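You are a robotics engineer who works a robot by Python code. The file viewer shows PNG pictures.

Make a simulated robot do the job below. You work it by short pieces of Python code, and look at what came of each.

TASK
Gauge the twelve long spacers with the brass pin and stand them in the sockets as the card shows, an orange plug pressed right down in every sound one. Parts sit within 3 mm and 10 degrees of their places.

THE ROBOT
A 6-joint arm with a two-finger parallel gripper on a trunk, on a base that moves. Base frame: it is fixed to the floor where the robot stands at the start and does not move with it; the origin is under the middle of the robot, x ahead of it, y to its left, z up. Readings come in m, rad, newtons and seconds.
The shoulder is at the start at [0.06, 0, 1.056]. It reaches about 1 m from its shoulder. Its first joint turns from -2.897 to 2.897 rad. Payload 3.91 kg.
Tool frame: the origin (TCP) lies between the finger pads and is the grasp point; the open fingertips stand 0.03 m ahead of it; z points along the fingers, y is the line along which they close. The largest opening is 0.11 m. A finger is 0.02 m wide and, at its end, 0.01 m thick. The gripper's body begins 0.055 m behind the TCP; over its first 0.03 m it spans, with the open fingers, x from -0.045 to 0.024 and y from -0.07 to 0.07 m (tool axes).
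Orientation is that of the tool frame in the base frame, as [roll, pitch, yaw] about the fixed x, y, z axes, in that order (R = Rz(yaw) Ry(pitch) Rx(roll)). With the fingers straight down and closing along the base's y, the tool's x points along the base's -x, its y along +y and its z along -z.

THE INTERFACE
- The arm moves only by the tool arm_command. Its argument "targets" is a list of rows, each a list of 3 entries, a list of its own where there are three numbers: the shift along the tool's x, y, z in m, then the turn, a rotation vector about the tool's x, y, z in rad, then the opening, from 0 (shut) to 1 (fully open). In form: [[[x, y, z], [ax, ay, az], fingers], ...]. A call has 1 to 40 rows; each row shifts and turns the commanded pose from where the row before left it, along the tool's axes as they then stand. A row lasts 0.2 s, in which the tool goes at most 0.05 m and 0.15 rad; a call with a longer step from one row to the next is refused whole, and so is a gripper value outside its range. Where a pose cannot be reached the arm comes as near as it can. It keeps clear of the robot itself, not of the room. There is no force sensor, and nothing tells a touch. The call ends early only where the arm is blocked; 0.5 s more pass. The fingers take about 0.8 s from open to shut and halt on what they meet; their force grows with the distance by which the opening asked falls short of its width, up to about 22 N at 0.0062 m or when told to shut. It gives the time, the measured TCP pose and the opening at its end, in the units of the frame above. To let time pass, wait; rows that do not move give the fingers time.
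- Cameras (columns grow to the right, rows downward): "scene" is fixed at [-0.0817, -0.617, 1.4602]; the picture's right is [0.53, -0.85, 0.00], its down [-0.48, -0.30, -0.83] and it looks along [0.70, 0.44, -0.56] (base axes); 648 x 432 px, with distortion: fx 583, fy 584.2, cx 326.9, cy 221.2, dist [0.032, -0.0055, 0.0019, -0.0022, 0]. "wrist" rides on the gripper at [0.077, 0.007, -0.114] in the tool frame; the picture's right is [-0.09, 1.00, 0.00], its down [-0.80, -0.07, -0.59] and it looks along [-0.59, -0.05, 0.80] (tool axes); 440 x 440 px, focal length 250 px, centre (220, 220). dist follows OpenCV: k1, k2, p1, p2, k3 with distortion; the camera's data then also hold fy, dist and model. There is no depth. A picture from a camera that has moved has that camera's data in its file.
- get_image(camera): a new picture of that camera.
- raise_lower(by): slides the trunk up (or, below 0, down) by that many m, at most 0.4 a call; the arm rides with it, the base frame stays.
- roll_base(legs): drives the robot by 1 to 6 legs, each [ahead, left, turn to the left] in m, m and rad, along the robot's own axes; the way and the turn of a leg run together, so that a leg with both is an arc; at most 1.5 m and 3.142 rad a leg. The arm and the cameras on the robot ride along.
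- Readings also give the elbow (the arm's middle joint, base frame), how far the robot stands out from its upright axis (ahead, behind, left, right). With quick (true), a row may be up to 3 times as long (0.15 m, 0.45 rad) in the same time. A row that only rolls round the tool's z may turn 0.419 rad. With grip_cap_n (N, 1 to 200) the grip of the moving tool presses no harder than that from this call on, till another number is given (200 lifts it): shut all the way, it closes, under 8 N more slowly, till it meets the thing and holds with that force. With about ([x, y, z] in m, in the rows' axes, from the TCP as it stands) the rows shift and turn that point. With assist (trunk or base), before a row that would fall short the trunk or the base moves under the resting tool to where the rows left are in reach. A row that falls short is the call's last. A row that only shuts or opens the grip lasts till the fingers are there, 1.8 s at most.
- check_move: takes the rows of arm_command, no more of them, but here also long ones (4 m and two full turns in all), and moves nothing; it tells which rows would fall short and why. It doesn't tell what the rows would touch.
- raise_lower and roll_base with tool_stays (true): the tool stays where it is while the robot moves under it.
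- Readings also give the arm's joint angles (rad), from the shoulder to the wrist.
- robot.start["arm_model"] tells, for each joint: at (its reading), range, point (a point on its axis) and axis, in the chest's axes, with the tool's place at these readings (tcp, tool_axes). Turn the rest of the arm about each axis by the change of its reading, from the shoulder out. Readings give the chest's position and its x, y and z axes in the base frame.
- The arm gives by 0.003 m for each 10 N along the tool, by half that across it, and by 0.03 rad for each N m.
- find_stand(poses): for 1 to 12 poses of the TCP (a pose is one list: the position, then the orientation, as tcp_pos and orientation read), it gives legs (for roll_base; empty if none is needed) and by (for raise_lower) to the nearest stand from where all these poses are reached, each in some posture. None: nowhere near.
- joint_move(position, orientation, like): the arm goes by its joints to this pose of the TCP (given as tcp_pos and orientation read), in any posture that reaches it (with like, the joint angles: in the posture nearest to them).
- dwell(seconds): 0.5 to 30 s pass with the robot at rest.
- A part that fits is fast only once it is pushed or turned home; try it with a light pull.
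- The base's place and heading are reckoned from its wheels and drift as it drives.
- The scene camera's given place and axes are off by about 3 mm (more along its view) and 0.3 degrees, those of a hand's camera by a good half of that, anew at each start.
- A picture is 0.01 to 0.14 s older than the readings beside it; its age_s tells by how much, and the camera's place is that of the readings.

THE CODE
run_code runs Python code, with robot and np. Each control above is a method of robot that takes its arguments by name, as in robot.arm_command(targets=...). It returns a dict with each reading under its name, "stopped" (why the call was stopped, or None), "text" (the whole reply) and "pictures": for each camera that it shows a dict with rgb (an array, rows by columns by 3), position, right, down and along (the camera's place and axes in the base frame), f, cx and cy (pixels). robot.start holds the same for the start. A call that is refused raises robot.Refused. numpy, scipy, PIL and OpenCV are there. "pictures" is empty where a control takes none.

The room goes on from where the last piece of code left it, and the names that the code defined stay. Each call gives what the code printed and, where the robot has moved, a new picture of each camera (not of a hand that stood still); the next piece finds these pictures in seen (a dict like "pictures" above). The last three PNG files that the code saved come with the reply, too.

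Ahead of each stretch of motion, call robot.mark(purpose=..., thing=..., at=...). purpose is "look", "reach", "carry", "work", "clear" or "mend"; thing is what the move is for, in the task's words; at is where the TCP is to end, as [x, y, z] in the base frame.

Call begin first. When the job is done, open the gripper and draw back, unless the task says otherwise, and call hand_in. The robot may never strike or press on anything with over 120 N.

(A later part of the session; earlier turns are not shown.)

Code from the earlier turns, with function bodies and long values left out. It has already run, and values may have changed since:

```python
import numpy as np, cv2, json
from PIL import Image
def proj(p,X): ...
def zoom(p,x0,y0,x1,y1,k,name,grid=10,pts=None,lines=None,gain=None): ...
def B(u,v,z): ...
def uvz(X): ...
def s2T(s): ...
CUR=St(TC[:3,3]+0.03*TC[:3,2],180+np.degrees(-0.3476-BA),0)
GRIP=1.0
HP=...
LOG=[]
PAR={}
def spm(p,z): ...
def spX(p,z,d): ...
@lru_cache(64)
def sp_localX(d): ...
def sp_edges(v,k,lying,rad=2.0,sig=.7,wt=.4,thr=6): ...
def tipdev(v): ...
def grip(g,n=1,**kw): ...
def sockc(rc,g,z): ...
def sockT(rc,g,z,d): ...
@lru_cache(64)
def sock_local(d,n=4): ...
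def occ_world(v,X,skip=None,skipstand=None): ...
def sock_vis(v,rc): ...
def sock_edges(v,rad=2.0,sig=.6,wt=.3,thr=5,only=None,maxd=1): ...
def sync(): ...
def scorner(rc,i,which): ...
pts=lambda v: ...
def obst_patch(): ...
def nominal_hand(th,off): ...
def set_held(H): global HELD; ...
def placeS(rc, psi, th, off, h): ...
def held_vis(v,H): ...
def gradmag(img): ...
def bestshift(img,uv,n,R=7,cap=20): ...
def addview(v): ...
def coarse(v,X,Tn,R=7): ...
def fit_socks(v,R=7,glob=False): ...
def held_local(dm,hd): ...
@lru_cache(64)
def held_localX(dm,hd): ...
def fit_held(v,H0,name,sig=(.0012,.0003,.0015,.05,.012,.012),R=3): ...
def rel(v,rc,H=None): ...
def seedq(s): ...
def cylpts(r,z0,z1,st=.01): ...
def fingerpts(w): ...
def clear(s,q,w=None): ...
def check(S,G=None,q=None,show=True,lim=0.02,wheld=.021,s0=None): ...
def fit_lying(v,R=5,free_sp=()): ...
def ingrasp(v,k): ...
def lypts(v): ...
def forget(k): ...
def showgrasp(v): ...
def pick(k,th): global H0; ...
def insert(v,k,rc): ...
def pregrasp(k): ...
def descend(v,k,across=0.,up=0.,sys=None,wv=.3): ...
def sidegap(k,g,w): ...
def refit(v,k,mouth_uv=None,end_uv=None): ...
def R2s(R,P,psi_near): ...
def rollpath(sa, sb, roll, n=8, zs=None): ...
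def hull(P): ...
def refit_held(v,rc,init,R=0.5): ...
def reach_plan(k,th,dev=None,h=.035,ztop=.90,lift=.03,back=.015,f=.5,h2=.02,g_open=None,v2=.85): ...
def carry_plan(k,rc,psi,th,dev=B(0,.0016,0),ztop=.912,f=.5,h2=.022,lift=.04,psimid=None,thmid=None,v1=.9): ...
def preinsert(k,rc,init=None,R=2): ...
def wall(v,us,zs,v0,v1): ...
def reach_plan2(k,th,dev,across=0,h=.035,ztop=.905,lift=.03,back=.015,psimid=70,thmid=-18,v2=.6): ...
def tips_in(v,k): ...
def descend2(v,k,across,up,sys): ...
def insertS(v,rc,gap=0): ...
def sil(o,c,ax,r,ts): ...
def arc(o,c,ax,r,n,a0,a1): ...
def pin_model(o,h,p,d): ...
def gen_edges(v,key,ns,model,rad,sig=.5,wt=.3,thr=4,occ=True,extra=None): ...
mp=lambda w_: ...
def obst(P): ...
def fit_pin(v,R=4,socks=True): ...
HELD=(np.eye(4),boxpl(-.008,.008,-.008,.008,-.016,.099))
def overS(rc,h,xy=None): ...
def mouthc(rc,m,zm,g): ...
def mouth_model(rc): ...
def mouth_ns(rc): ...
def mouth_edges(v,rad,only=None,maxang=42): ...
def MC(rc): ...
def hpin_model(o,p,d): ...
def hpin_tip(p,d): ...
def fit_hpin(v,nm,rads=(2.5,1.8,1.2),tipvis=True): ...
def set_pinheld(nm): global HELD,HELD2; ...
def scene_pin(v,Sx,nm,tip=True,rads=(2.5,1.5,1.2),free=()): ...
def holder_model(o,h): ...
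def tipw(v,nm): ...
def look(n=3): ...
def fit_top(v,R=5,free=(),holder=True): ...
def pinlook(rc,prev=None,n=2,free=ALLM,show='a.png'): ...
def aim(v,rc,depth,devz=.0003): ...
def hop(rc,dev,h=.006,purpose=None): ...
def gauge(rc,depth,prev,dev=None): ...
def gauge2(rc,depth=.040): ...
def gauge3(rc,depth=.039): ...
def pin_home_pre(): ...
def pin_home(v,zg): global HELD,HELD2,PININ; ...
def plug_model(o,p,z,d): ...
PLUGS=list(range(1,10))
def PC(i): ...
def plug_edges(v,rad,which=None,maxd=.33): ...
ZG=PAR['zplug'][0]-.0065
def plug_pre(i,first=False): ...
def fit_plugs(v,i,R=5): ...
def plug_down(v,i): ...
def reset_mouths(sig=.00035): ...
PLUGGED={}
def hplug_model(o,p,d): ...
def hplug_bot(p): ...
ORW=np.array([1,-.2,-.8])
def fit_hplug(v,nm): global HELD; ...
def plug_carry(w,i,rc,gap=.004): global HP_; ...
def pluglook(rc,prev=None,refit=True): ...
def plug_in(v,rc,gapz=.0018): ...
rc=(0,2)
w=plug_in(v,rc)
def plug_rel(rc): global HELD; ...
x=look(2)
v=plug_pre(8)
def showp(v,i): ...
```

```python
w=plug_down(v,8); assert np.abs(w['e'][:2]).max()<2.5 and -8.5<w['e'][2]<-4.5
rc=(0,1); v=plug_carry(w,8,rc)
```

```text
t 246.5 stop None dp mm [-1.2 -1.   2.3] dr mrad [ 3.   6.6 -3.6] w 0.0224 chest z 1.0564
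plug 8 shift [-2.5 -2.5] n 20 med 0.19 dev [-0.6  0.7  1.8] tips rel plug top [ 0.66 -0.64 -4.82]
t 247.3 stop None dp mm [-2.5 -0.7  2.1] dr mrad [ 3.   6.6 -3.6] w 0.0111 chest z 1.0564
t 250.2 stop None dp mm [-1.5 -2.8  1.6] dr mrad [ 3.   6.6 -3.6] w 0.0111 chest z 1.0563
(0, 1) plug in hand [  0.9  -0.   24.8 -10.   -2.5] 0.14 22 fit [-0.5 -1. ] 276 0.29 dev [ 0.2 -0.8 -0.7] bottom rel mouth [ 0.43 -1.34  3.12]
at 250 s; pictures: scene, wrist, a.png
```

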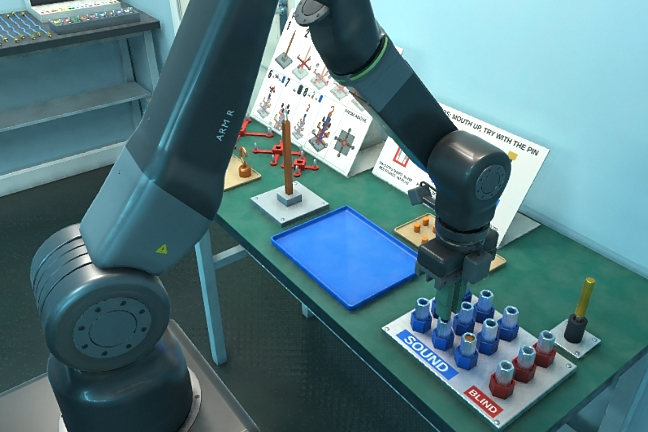

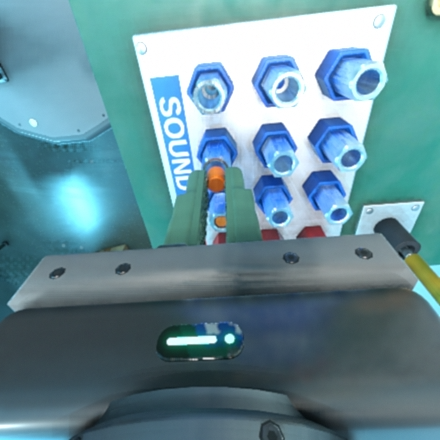

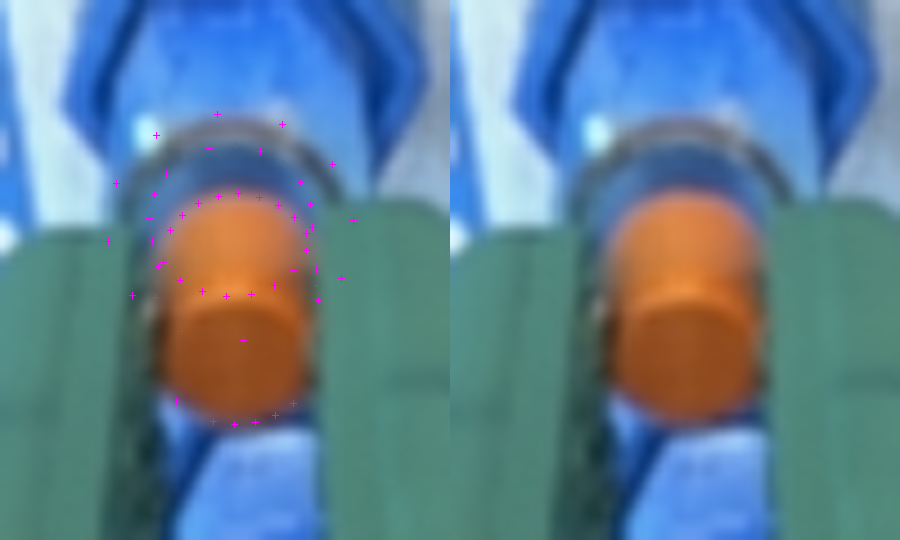

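```python
def plug_set(v,rc):
    w=plug_in(v,rc); assert w['e'][2]<-5 and np.abs(w['e'][:2]).max()<1.8
    old=PAR[HP_].copy(); 
    # has the plug slid back in the fingers?  compare its top rim in the two pictures
    a,b=[y['f32'][178:200,205:228]@np.array(ORW,float) for y in (v,w)]
    pa,pb=[np.clip((m-m.min())/(m.max()-m.min()),0,1)[:,6:17].mean(1) for m in (a,b)]
    ea,eb=[len(p)-np.argmax(p[::-1]>.5*(p.max()+p.min())) for p in (pa,pb)]; print('rim rows',ea,eb); assert abs(ea-eb)<=1
    plug_rel(rc); x=look(2)
    Image.fromarray(np.hstack([zoom(y,190,140,240,205,6,None,grid=0,gain=.8) for y in (v,w,x)])).save('a.png'); return x
print(ORW)
x=plug_set(v,rc)
```

```text
[ 1.  -0.2 -0.8]
t 251.3 stop None dp mm [-1.7 -0.3  1. ] dr mrad [ 3.   6.6 -3.6] w 0.0111 chest z 1.0563
(0, 1) fit [ 0.  -0.5] 244 0.25 dev [ 0.  -0.6  0.1] bottom rel mouth [-0.   -0.26 -7.13]
rim rows 14 14
t 252.0 stop None dp mm [-1.5  0.3  1.2] dr mrad [-2.   0.6 -4.6] w 0.0221 chest z 1.0563
at 252 s; pictures: scene, wrist, a.png
```

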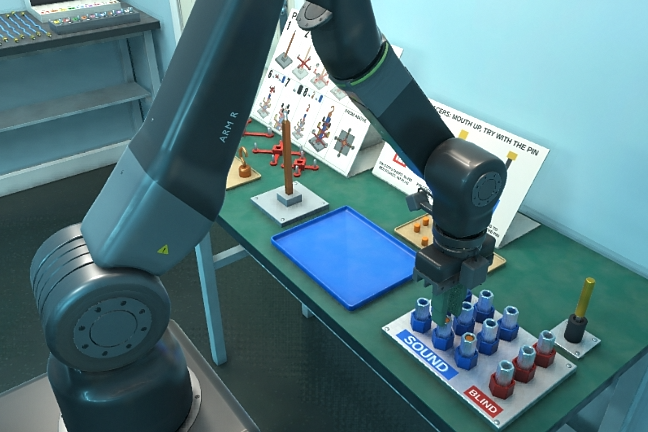

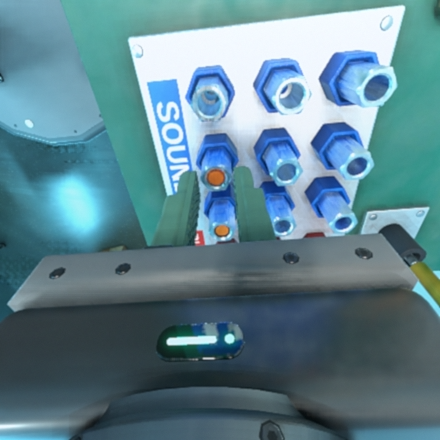

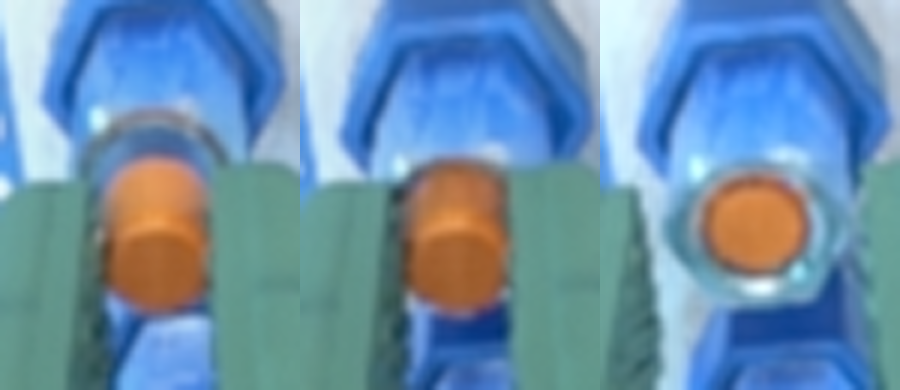

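```python
def fetch(i,rc):
    global vp,wp
    vp=plug_pre(i); showp(vp,i); assert vp['q'][0]>=14 and vp['q'][1]<.4 and np.abs(vp['e'][:2]).max()<3.5,'pre'
    wp=plug_down(vp,i); assert np.abs(wp['e'][:2]).max()<2.5 and -8.8<wp['e'][2]<-4.2,'down'
    v=plug_carry(wp,i,rc)
    Image.fromarray(np.hstack([zoom(y,170,125,260,215,4,None,grid=0) for y in (vp,wp)])).save('b.png'); return v
rc=(1,2); v=fetch(7,rc)
```

```text
t 254.9 stop None dp mm [-2.1  0.5  1.6] dr mrad [-2.   0.6 -4.6] w 0.0221 chest z 1.0558
plug 7 shift [1.  0.5] n 18 med 0.23 dev [-0.7  0.5  0.7] tips rel plug top [-0.18 -0.14 12.73]
t 256.1 stop None dp mm [-3.  -0.6  2.1] dr mrad [-2.   0.6 -4.6] w 0.0221 chest z 1.0558
plug 7 shift [ 2.  -0.5] n 20 med 0.31 dev [-1.7  0.5  1.3] tips rel plug top [-1.05 -0.03 -5.46]
t 256.8 stop None dp mm [-3.  -0.5  2. ] dr mrad [-2.   0.6 -4.6] w 0.0112 chest z 1.0558
t 259.9 stop None dp mm [-1.4  0.7  1.2] dr mrad [-2.   0.6 -4.6] w 0.0112 chest z 1.0549
(1, 2) plug in hand [  0.1  -0.1  24.4 -17.8  -1.7] 0.22 22 fit [0.5 2.5] 224 0.24 dev [-0.5  1.7 -0.9] bottom rel mouth [-0.26  0.86  2.94]
at 260 s; pictures: scene, wrist, a.png, b.png
```

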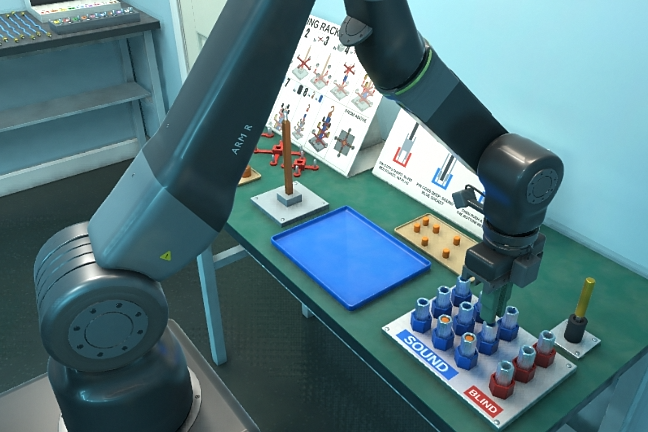

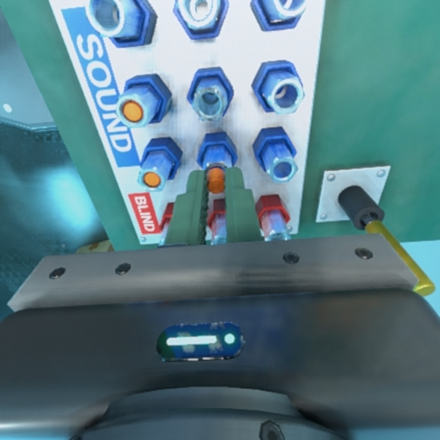

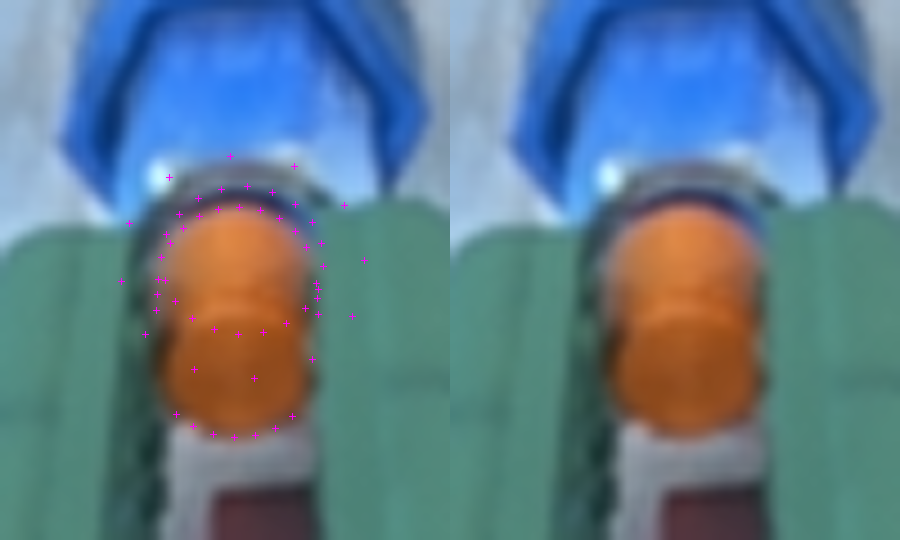

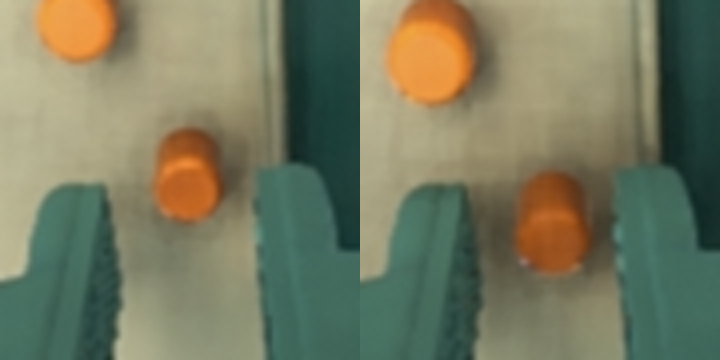

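```python
x=plug_set(v,rc); import shutil; shutil.copy('a.png','c.png'); Image.open('c.png').save('c.png')
rc=(0,0); v=fetch(6,rc)
```

```text
t 260.9 stop None dp mm [-3.5  0.6  1.5] dr mrad [-2.   0.6 -4.6] w 0.0112 chest z 1.0549
(1, 2) fit [ 0.  -2.5] 205 0.27 dev [-0.4  0.8  0.5] bottom rel mouth [-0.02 -0.58 -6.35]
rim rows 15 15
t 261.7 stop None dp mm [-3.4  0.8  1.7] dr mrad [-2.   2.6 -4.6] w 0.0222 chest z 1.0549
t 264.2 stop None dp mm [-3.3 -0.   1.5] dr mrad [-2.   2.6 -4.6] w 0.0222 chest z 1.0554
plug 6 shift [ 2.  -0.5] n 19 med 0.29 dev [-1.3 -0.3 -0.2] tips rel plug top [-0.81 -0.89 11.79]
t 265.3 stop None dp mm [-0.6  0.1  2. ] dr mrad [-2.   2.6 -4.6] w 0.0222 chest z 1.0554
plug 6 shift [-2.5  2.5] n 20 med 0.25 dev [-0.   1.   0.8] tips rel plug top [ 0.95  0.9  -5.67]
t 266.0 stop None dp mm [-1.6  0.   1.7] dr mrad [ 6.  -1.6 -4.6] w 0.0111 chest z 1.0554
t 268.7 stop None dp mm [-1.9  0.1 -0.2] dr mrad [-1.   1.6 -4.6] w 0.0111 chest z 1.0558
(0, 0) plug in hand [-1.   0.1 24.2 -5.  -0.6] 0.23 22 fit [0.5 0.5] 150 0.26 dev [-0.6  0.2 -0.6] bottom rel mouth [-0.25 -0.58  3.27]
at 269 s; pictures: scene, wrist, c.png, a.png, b.png
```

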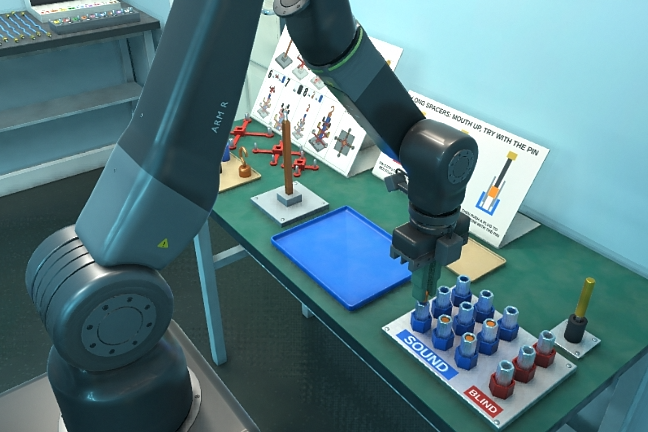

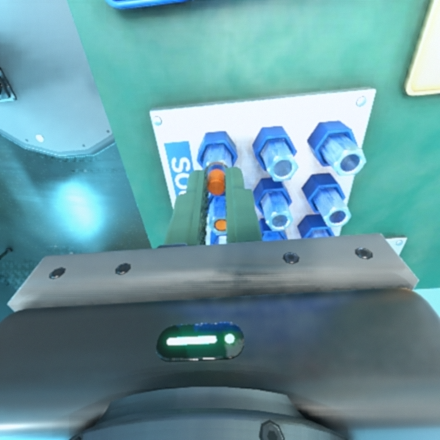

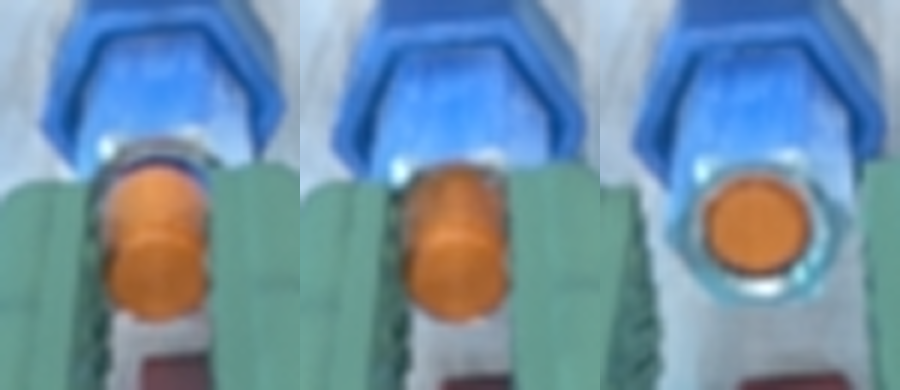

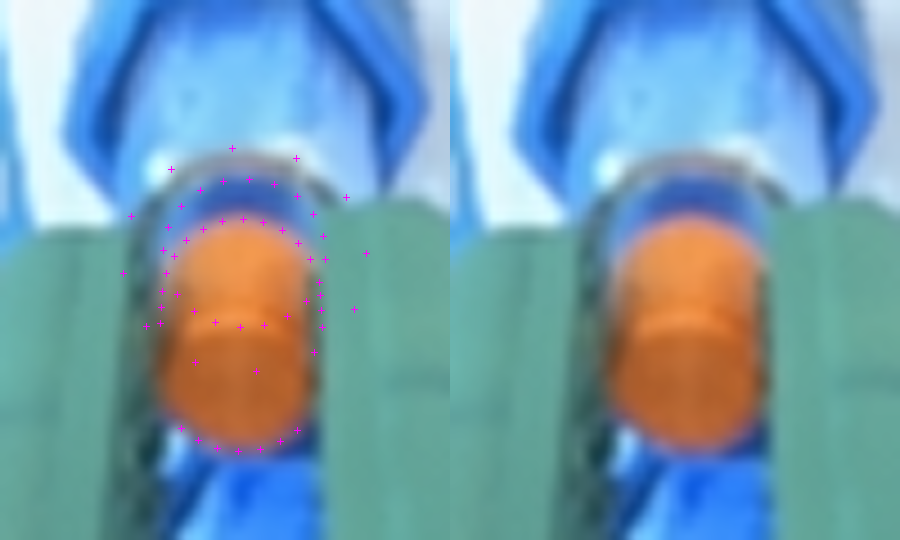

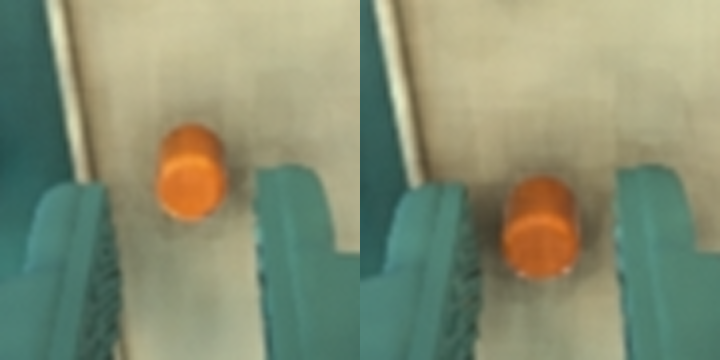

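```python
x=plug_set(v,rc); Image.open('a.png').save('c.png')
rc=(1,1); v=fetch(5,rc)
```

```text
t 269.9 stop None dp mm [-1.3  0.6  1.8] dr mrad [-1.   1.6 -4.6] w 0.0111 chest z 1.0558
(0, 0) fit [-1.5 -1. ] 127 0.20 dev [ 0.2 -0.   0.5] bottom rel mouth [ 0.74 -0.4  -6.22]
rim rows 17 17
t 270.7 stop None dp mm [-1.6  0.3  2. ] dr mrad [-1.   3.6 -4.6] w 0.0224 chest z 1.0558
t 273.4 stop None dp mm [-1.6 -1.1  1.4] dr mrad [-2.   3.6 -4.6] w 0.0224 chest z 1.0567
plug 5 shift [ 0.5 -1. ] n 19 med 0.24 dev [-0.4 -0.5 -0.3] tips rel plug top [ 0.07 -1.06 11.69]
t 274.5 stop None dp mm [-2.6  0.8  1. ] dr mrad [-2.   3.6 -4.6] w 0.0224 chest z 1.0567
plug 5 shift [1.5 3. ] n 19 med 0.41 dev [-1.   1.2 -0.1] tips rel plug top [-0.53  1.26 -6.5 ]
t 275.3 stop None dp mm [-3.1  0.7  1.3] dr mrad [-2.   3.6 -4.6] w 0.0109 chest z 1.0567
t 278.2 stop None dp mm [-3.8 -1.   0.1] dr mrad [ 1.   1.6 -4.6] w 0.0109 chest z 1.056
(1, 1) plug in hand [-0.5  0.  23.8 -0.6 -1.3] 0.35 22 fit [ 2.  -0.5] 194 0.29 dev [-1.6  0.  -0.4] bottom rel mouth [-1.35  0.15  3.46]
at 278 s; pictures: scene, wrist, c.png, a.png, b.png
```

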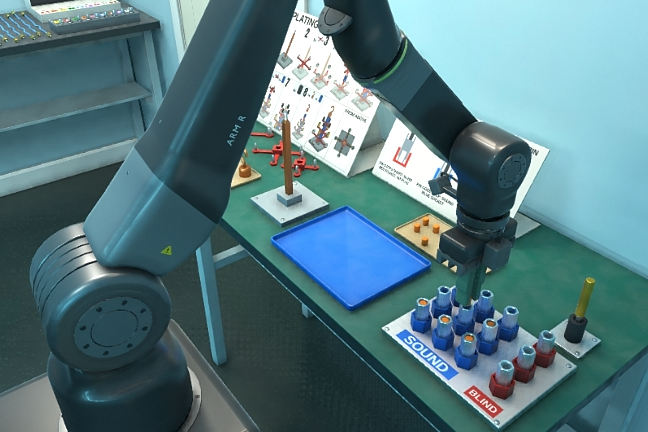

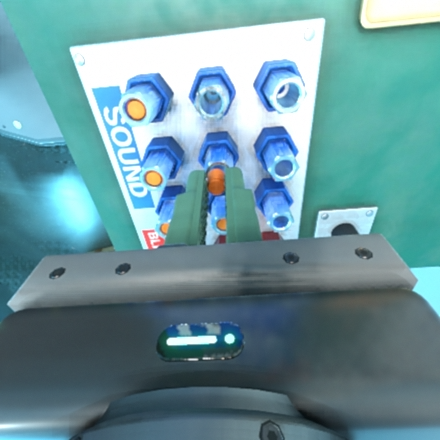

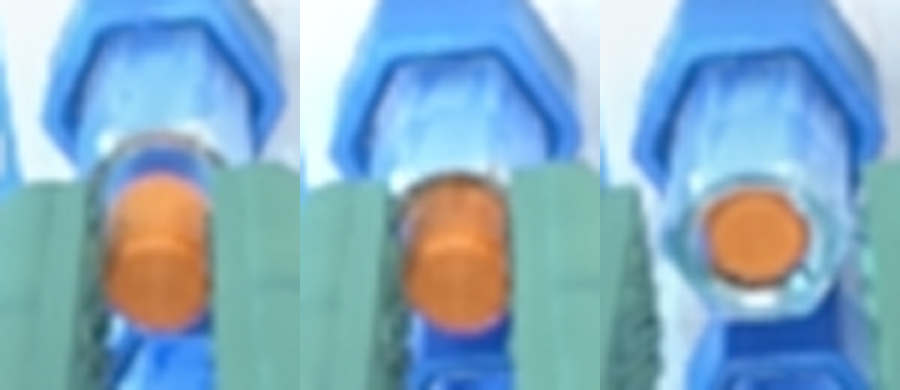

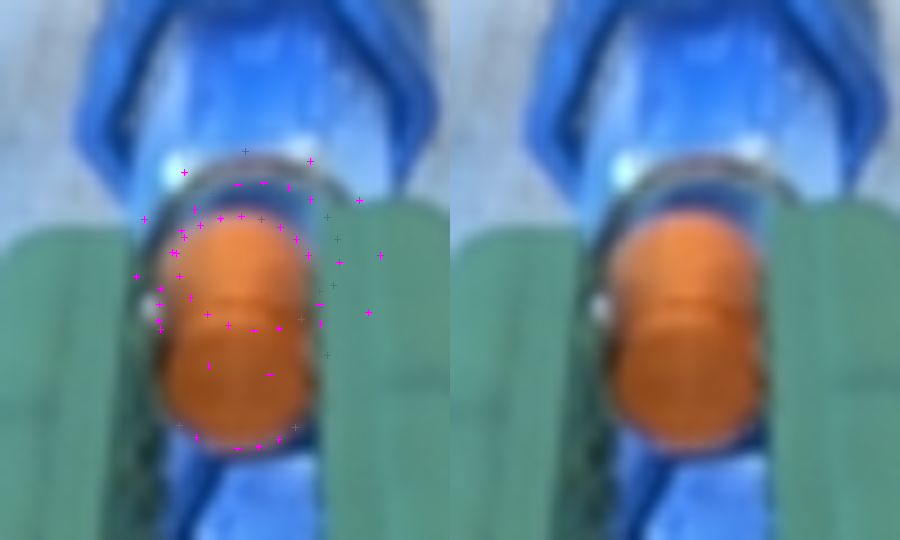

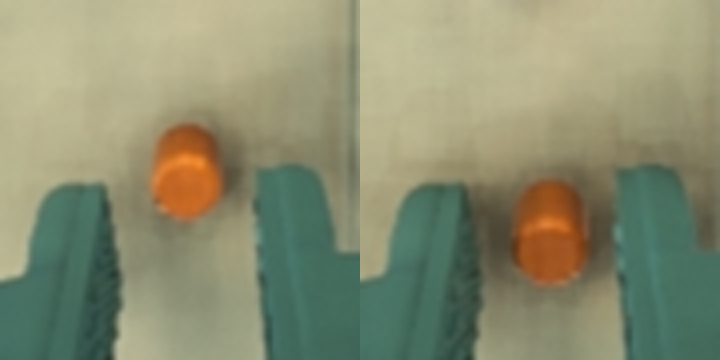

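```python
x=plug_set(v,rc); Image.open('a.png').save('c.png')
rc=(2,2); v=fetch(4,rc)
```

```text
t 279.6 stop None dp mm [-2.3  0.4 -0.2] dr mrad [ 1.   1.6 -4.6] w 0.0109 chest z 1.056
(1, 1) fit [-2.  -0.5] 181 0.25 dev [-0.5  0.1 -0.4] bottom rel mouth [ 0.73 -0.17 -6.77]
rim rows 16 16
t 280.4 stop None dp mm [-2.1  0.8  0.1] dr mrad [ 1.   1.6 -4.6] w 0.0223 chest z 1.056
t 282.9 stop None dp mm [-1.8  1.4 -0. ] dr mrad [-1.   3.6 -4.6] w 0.0223 chest z 1.0558
plug 4 shift [2. 1.] n 20 med 0.30 dev [-1.1  0.7  0.2] tips rel plug top [-0.66  0.11 12.15]
t 284.3 stop None dp mm [-3.9  2.1  2.6] dr mrad [ 1.   3.6 -4.6] w 0.0223 chest z 1.0558
plug 4 shift [ 0.5 -1. ] n 20 med 0.30 dev [-1.4  0.7  1.4] tips rel plug top [-0.55 -0.   -5.14]
t 285.1 stop None dp mm [-3.6  1.7  2.7] dr mrad [-1.   3.6 -4.6] w 0.0111 chest z 1.0558
t 288.6 stop None dp mm [-1.9  1.8  1.6] dr mrad [ 1.   3.6 -4.6] w 0.0111 chest z 1.0573
(2, 2) plug in hand [  0.4   0.1  24.7 -26.8  -0.7] 0.40 22 fit [3.5 1.5] 162 0.24 dev [-1.7  1.3  0.3] bottom rel mouth [-1.34  0.65  4.02]
at 289 s; pictures: scene, wrist, c.png, a.png, b.png
```

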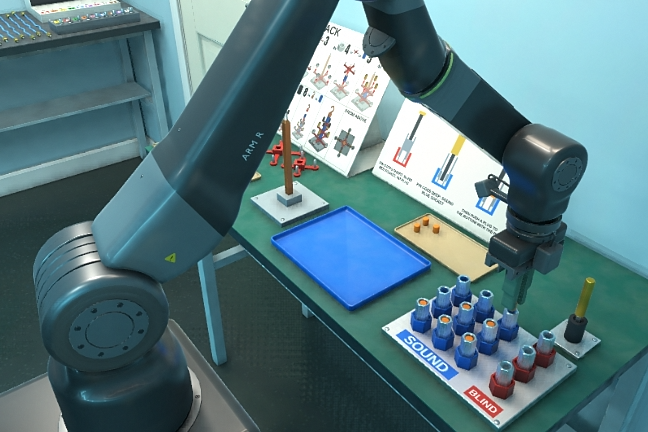

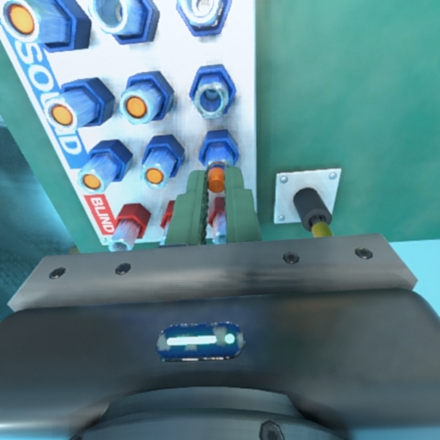

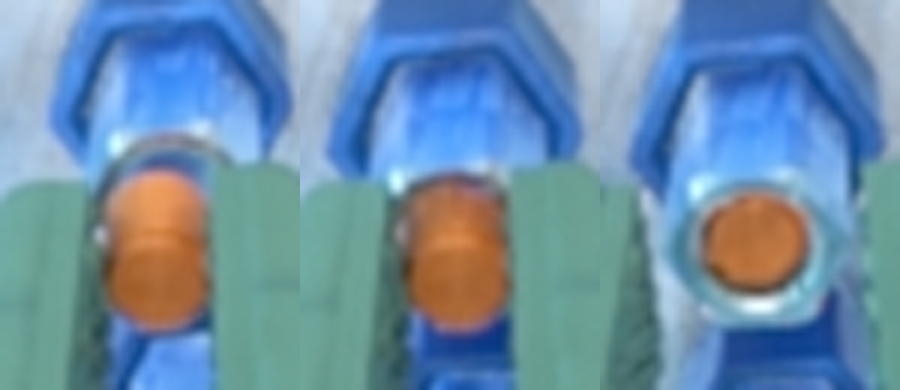

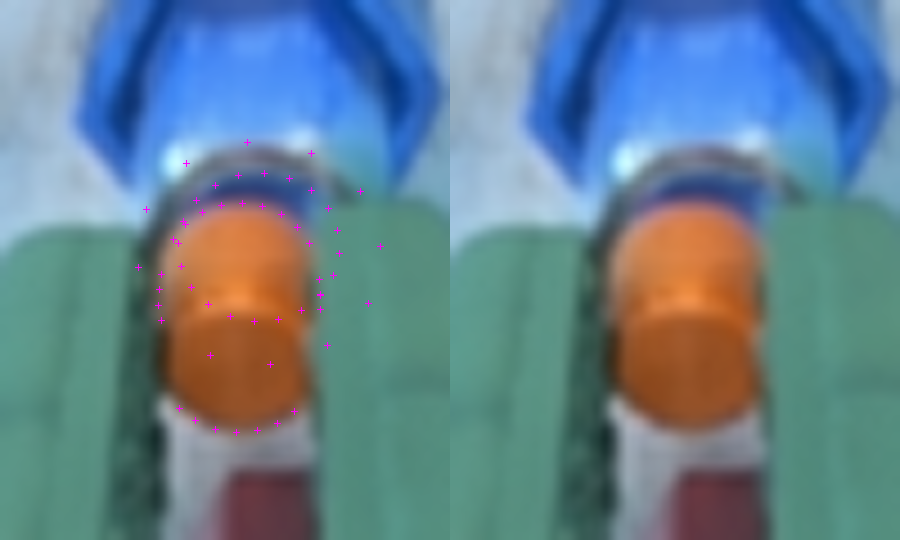

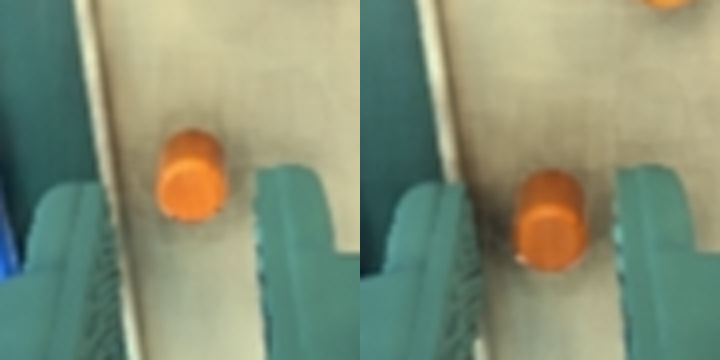

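```python
x=plug_set(v,rc); Image.open('a.png').save('c.png')
rc=(1,0); v=fetch(3,rc)
print([np.round(uvz(PC(i)),4) for i in PLUGS])
```

```text
t 289.7 stop None dp mm [-3.1  0.8  1.5] dr mrad [ 1.   3.6 -4.6] w 0.0111 chest z 1.0573
(2, 2) fit [-1.  -1.5] 149 0.25 dev [-1.2  0.7  1. ] bottom rel mouth [ 0.06 -0.45 -6.66]
rim rows 13 14
t 290.5 stop None dp mm [-2.5  0.1  2.1] dr mrad [ 2.   6.6 -2.6] w 0.0219 chest z 1.0573
t 293.8 stop None dp mm [-2.7 -0.1  0.1] dr mrad [ 2.   6.6 -2.6] w 0.0219 chest z 1.0559
plug 3 shift [2.5 0.5] n 20 med 0.26 dev [-1.6  0.4 -0.3] tips rel plug top [-1.14 -0.22 11.66]
t 294.9 stop None dp mm [-2.6  0.7 -0. ] dr mrad [ 2.   6.6 -2.6] w 0.0219 chest z 1.0559
plug 3 shift [1.5 0. ] n 20 med 0.28 dev [-2.4  0.3  0.3] tips rel plug top [-1.2  -0.15 -6.1 ]
t 295.7 stop None dp mm [-4.5 -0.1  0.5] dr mrad [ 1.   6.6 -2.6] w 0.0114 chest z 1.0559
t 298.6 stop None dp mm [-1.2  0.1  1.8] dr mrad [ 2.   6.6 -2.6] w 0.0114 chest z 1.0563
(1, 0) plug in hand [ -0.7  -0.   23.9 -10.6  -2.6] 0.14 22 fit [ 0.5 -2. ] 117 0.25 dev [-0.8 -0.4  0.8] bottom rel mouth [-0.56 -2.17  4.78]
[array([0.8707, 0.0355, 0.8184]), array([0.8416, 0.0302, 0.8184])]
at 299 s; pictures: scene, wrist, c.png, a.png, b.png
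```

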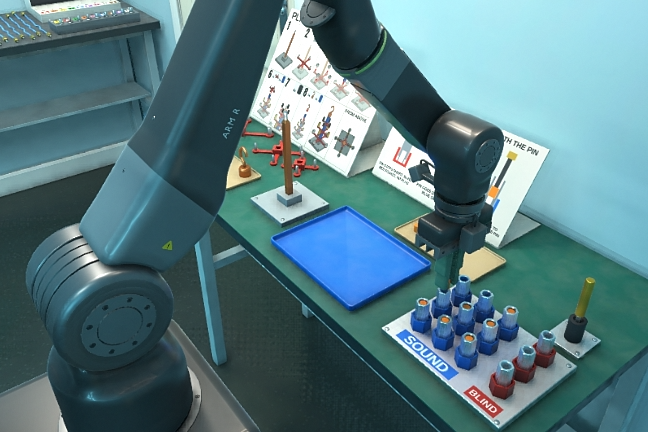

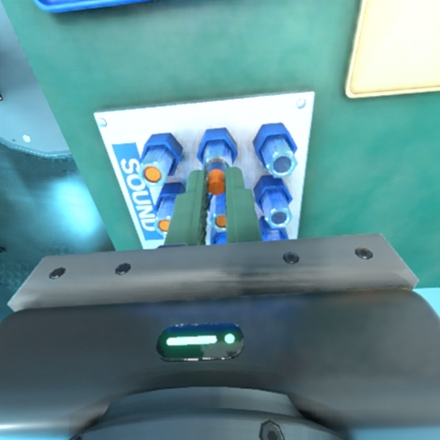

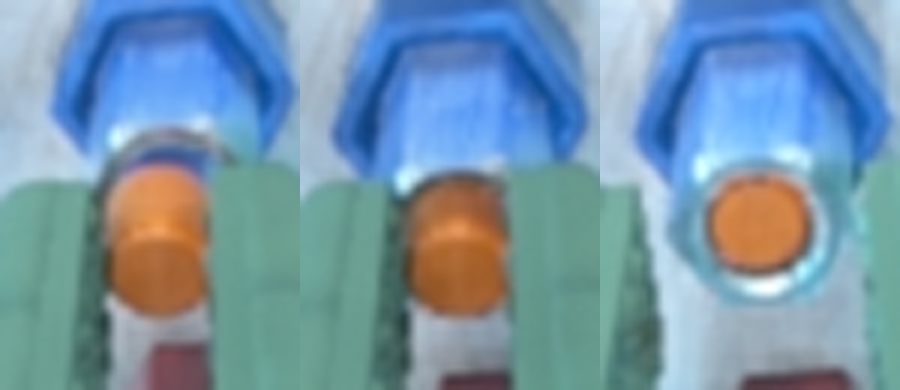

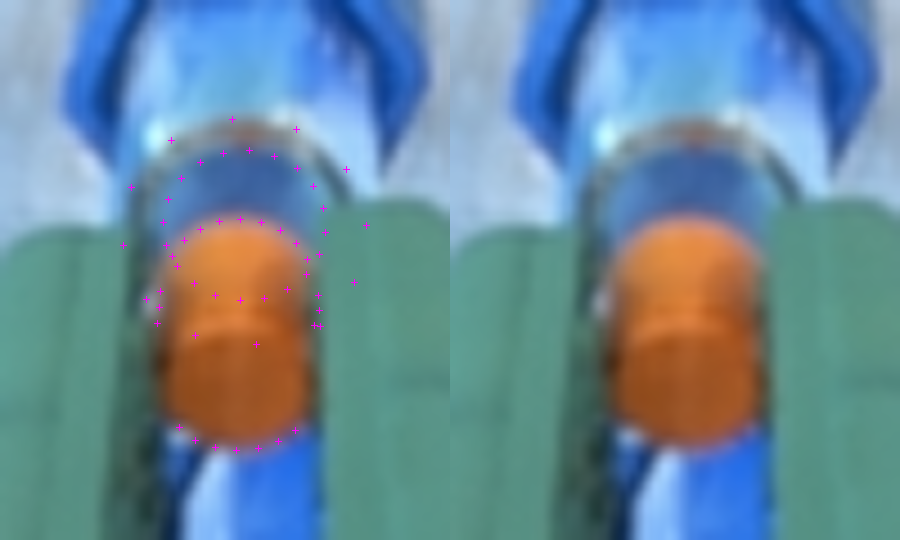

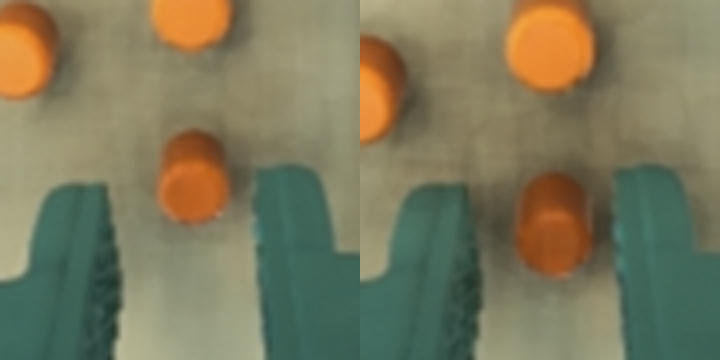

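```python
OPN=.0185
def plug_rel(rc):
    global HELD
    robot.mark(purpose="clear",thing="orange plug in its spacer",at=[float(x) for x in s2T(CUR)[:3,3]+[0,0,.02]])
    grip(OPN/.11); HELD=None; HP.pop('held',None); PLUGGED[rc]='proud'
DEVG=B(-.0011,.0005,0)
x=plug_set(v,rc); Image.open('a.png').save('c.png')
vp=plug_pre(2); showp(vp,2)
```

```text
t 299.6 stop None dp mm [-4.1  0.1  1.4] dr mrad [ 2.   8.6 -2.6] w 0.0114 chest z 1.0563
(1, 0) fit [ 0.5 -1. ] 86 0.23 dev [-1.5 -0.3  1.6] bottom rel mouth [-0.88 -0.25 -5.57]
rim rows 16 17
t 300.4 stop None dp mm [-2.2  0.6  2. ] dr mrad [ 2.   8.6 -2.6] w 0.018 chest z 1.0563
t 302.9 stop None dp mm [-4.6  1.4  0.3] dr mrad [-2.   1.6 -2.6] w 0.018 chest z 1.0561
plug 2 shift [5. 0.] n 20 med 0.21 dev [-4.   0.6  0.4] tips rel plug top [-2.88  0.06 12.42]
at 303 s; pictures: scene, wrist, c.png, a.png
```

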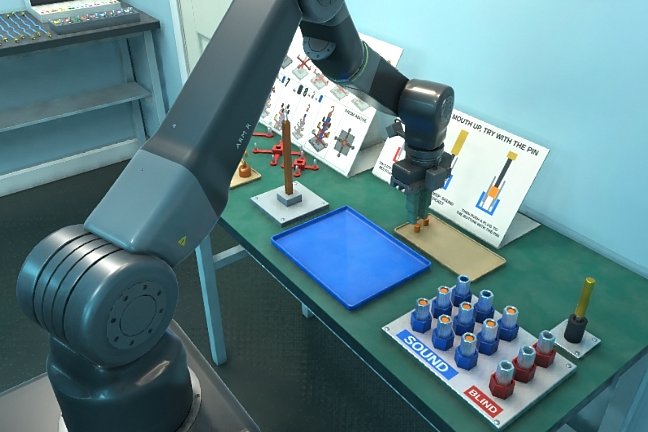

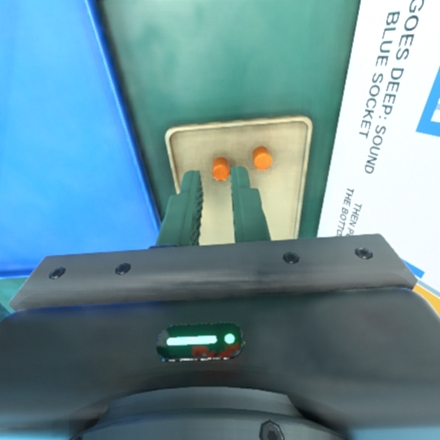

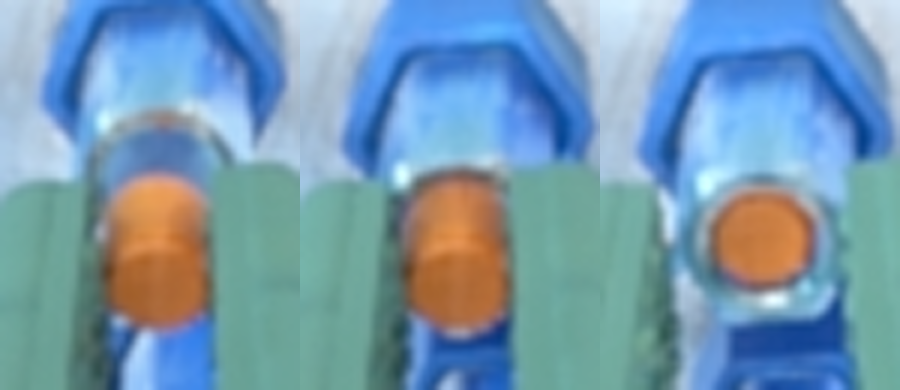

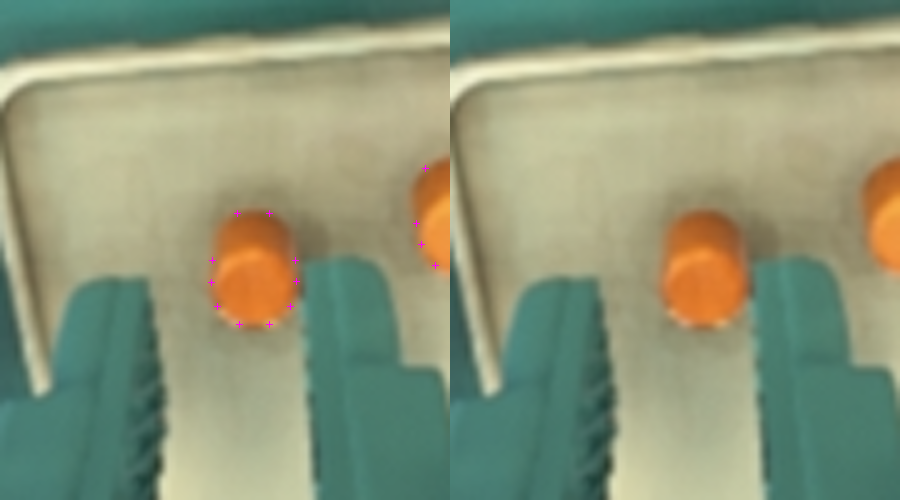

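```python
vp['e'][0]-=.3
wp=plug_down(vp,2); showp(wp,2); Image.open('a.png').save('b.png'); assert np.abs(wp['e'][:2]).max()<2.5 and -8.8<wp['e'][2]<-4.2,'down'
rc=(2,1); v=plug_carry(wp,2,rc)
```

```text
t 304.2 stop None dp mm [-4.2  0.9  1. ] dr mrad [-2.  -0.6 -2.6] w 0.018 chest z 1.0561
plug 2 shift [-2.  0.] n 15 med 0.31 dev [-2.5  0.3  0.4] tips rel plug top [ 0.63 -0.21 -6.2 ]
t 304.7 stop None dp mm [-3.9  0.7  1.2] dr mrad [-2.   1.6 -2.6] w 0.0109 chest z 1.0561
t 308.5 stop None dp mm [-3.1 -0.3  2. ] dr mrad [ 0.   1.6 -2.6] w 0.0109 chest z 1.0561
(2, 1) plug in hand [  0.4   0.2  24.  -12.3   0.5] 0.15 20 fit [ 2.5 -1.5] 122 0.24 dev [-1.7 -0.5  0.2] bottom rel mouth [-1.26 -1.17  4.03]
at 308 s; pictures: scene, wrist, b.png, a.png
```

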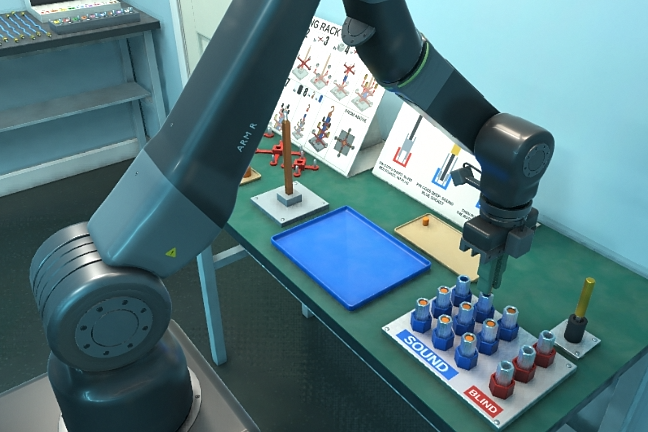

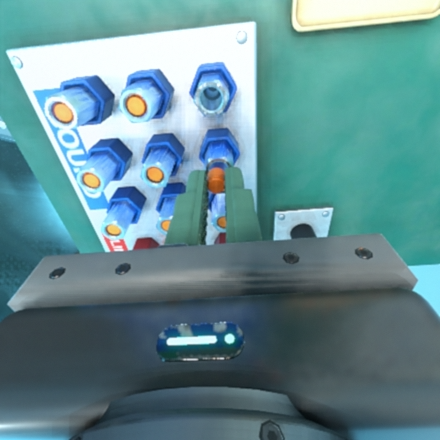

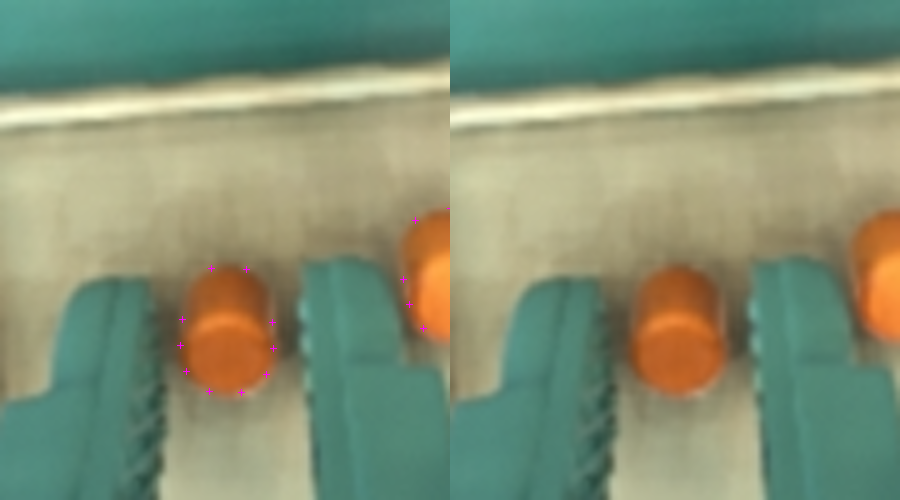

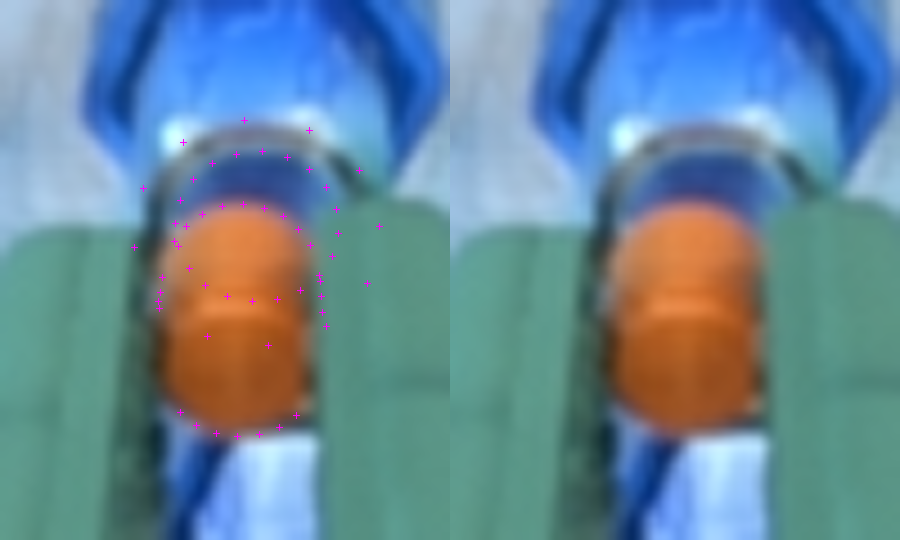

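```python
OPN=.022; DEVG=B(-.0025,.0005,0); DEVT=B(-.0009,.0003,0)
x=plug_set(v,rc); Image.open('a.png').save('c.png')
rc=(2,0); v=fetch(1,rc)
```

```text
t 309.6 stop None dp mm [-3.   0.3  1.4] dr mrad [-2.   1.6 -2.6] w 0.0109 chest z 1.0561
(2, 1) fit [0.5 1.5] 113 0.26 dev [-1.9  0.9  0.4] bottom rel mouth [-0.36  1.14 -6.47]
rim rows 15 15
t 310.6 stop None dp mm [-3.6  0.2 -0.3] dr mrad [ 0.   1.6 -1.6] w 0.0218 chest z 1.0561
t 313.9 stop None dp mm [-0.6  2.9  2.7] dr mrad [-2.   1.6 -2.6] w 0.0218 chest z 1.0558
plug 1 shift [1.  3.5] n 20 med 0.41 dev [-0.4  2.1 -0.4] tips rel plug top [ 2.07  1.59 11.64]
Traceback (most recent call last):
  File "code111", line 3, in <module>
    rc=(2,0); v=fetch(1,rc)
                ~~~~~^^^^^^
  File "code104", line 3, in fetch
    vp=plug_pre(i); showp(vp,i); assert vp['q'][0]>=14 and vp['q'][1]<.4 and np.abs(vp['e'][:2]).max()<3.5,'pre'
                                        ^^^^^^^^^^^^^^^^^^^^^^^^^^^^^^^^^^^^^^^^^^^^^^^^^^^^^^^^^^^^^^^^^^
AssertionError: pre
at 314 s; pictures: scene, wrist, c.png, a.png
```

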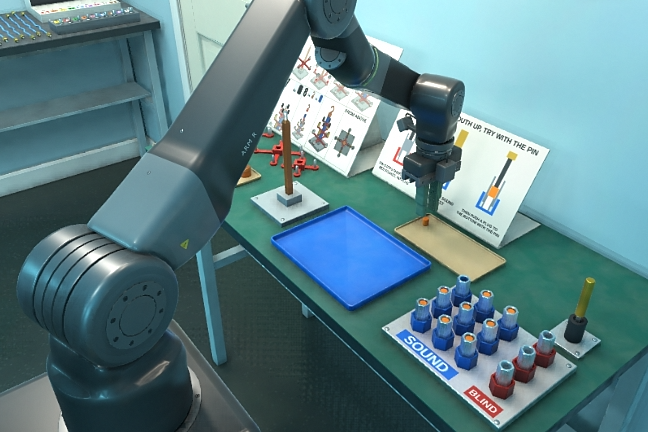

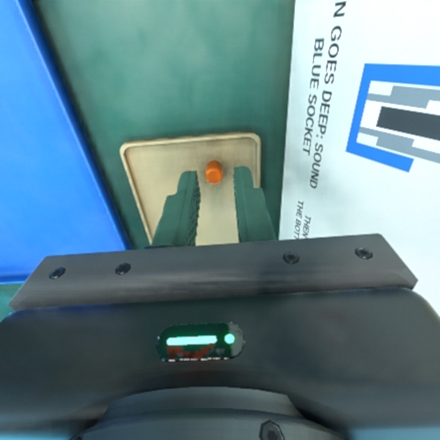

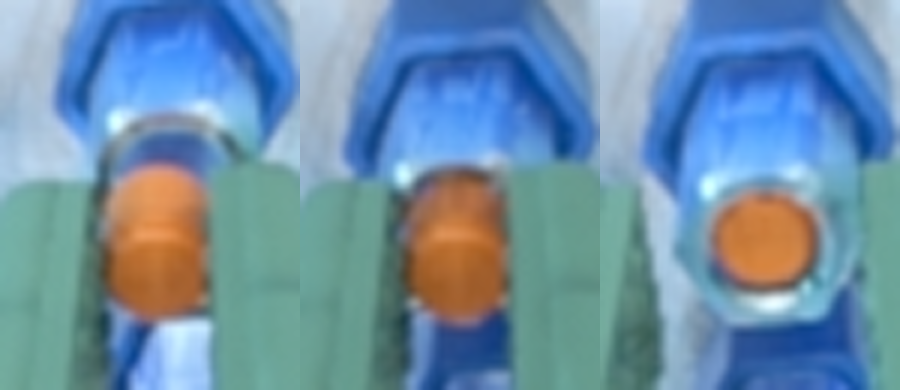

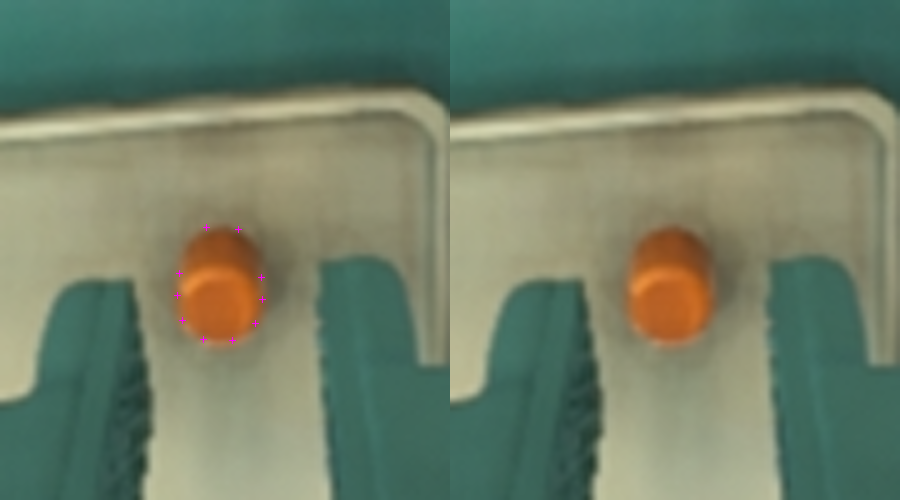

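```python
g=CUR.copy(); g[2]=ZG; q,best,_=check([g],[GRIP],lim=.04)
assert min(b for k,b in best.items() if 'card' in k)>.008
DEVG=B(-.0013,.0008,0)
wp=plug_down(vp,1); showp(wp,1); Image.open('a.png').save('b.png'); assert np.abs(wp['e'][:2]).max()<2.5 and -8.8<wp['e'][2]<-4.2,'down'
rc=(2,0); v=plug_carry(wp,1,rc)
```

```text
rows 1 ikerr 0.0000 lim 0.90 minq6 1.03 maxdq 0.04 q [-0.29  1.15  0.    0.96 -0.    1.03  1.86] {'fing/plugs': (-7, 0), 'fing/table': (13, 0)}
Traceback (most recent call last):
  File "code112", line 2, in <module>
    assert min(b for k,b in best.items() if 'card' in k)>.008
           ~~~^^^^^^^^^^^^^^^^^^^^^^^^^^^^^^^^^^^^^^^^^^
ValueError: min() iterable argument is empty
at 314 s; pictures: none, as the robot has not moved
```

```python
DEVG=B(-.0013,.0008,0)
wp=plug_down(vp,1); showp(wp,1); Image.open('a.png').save('b.png'); assert np.abs(wp['e'][:2]).max()<2.5 and -8.8<wp['e'][2]<-4.2,'down'
rc=(2,0); v=plug_carry(wp,1,rc)
```

```text
t 315.0 stop None dp mm [-2.9  1.1  1.7] dr mrad [-2.   3.6 -2.6] w 0.0218 chest z 1.0558
plug 1 shift [ 0.5 -3.5] n 19 med 0.24 dev [-1.2 -0.2  0.5] tips rel plug top [-0.39 -1.77 -5.89]
t 316.0 stop None dp mm [-2.6  0.9  1.9] dr mrad [-2.   3.6 -2.6] w 0.0114 chest z 1.0558
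t 319.7 stop None dp mm [-3.2  0.   2.9] dr mrad [ 2.   1.6 -1.6] w 0.0114 chest z 1.0561
(2, 0) plug in hand [ 1.6  0.1 24.1 -3.3  0.5] 0.09 22 fit [1.5 1.5] 58 0.26 dev [-0.4  1.1  0.7] bottom rel mouth [0.53 0.52 4.66]
at 320 s; pictures: scene, wrist, b.png, a.png
```

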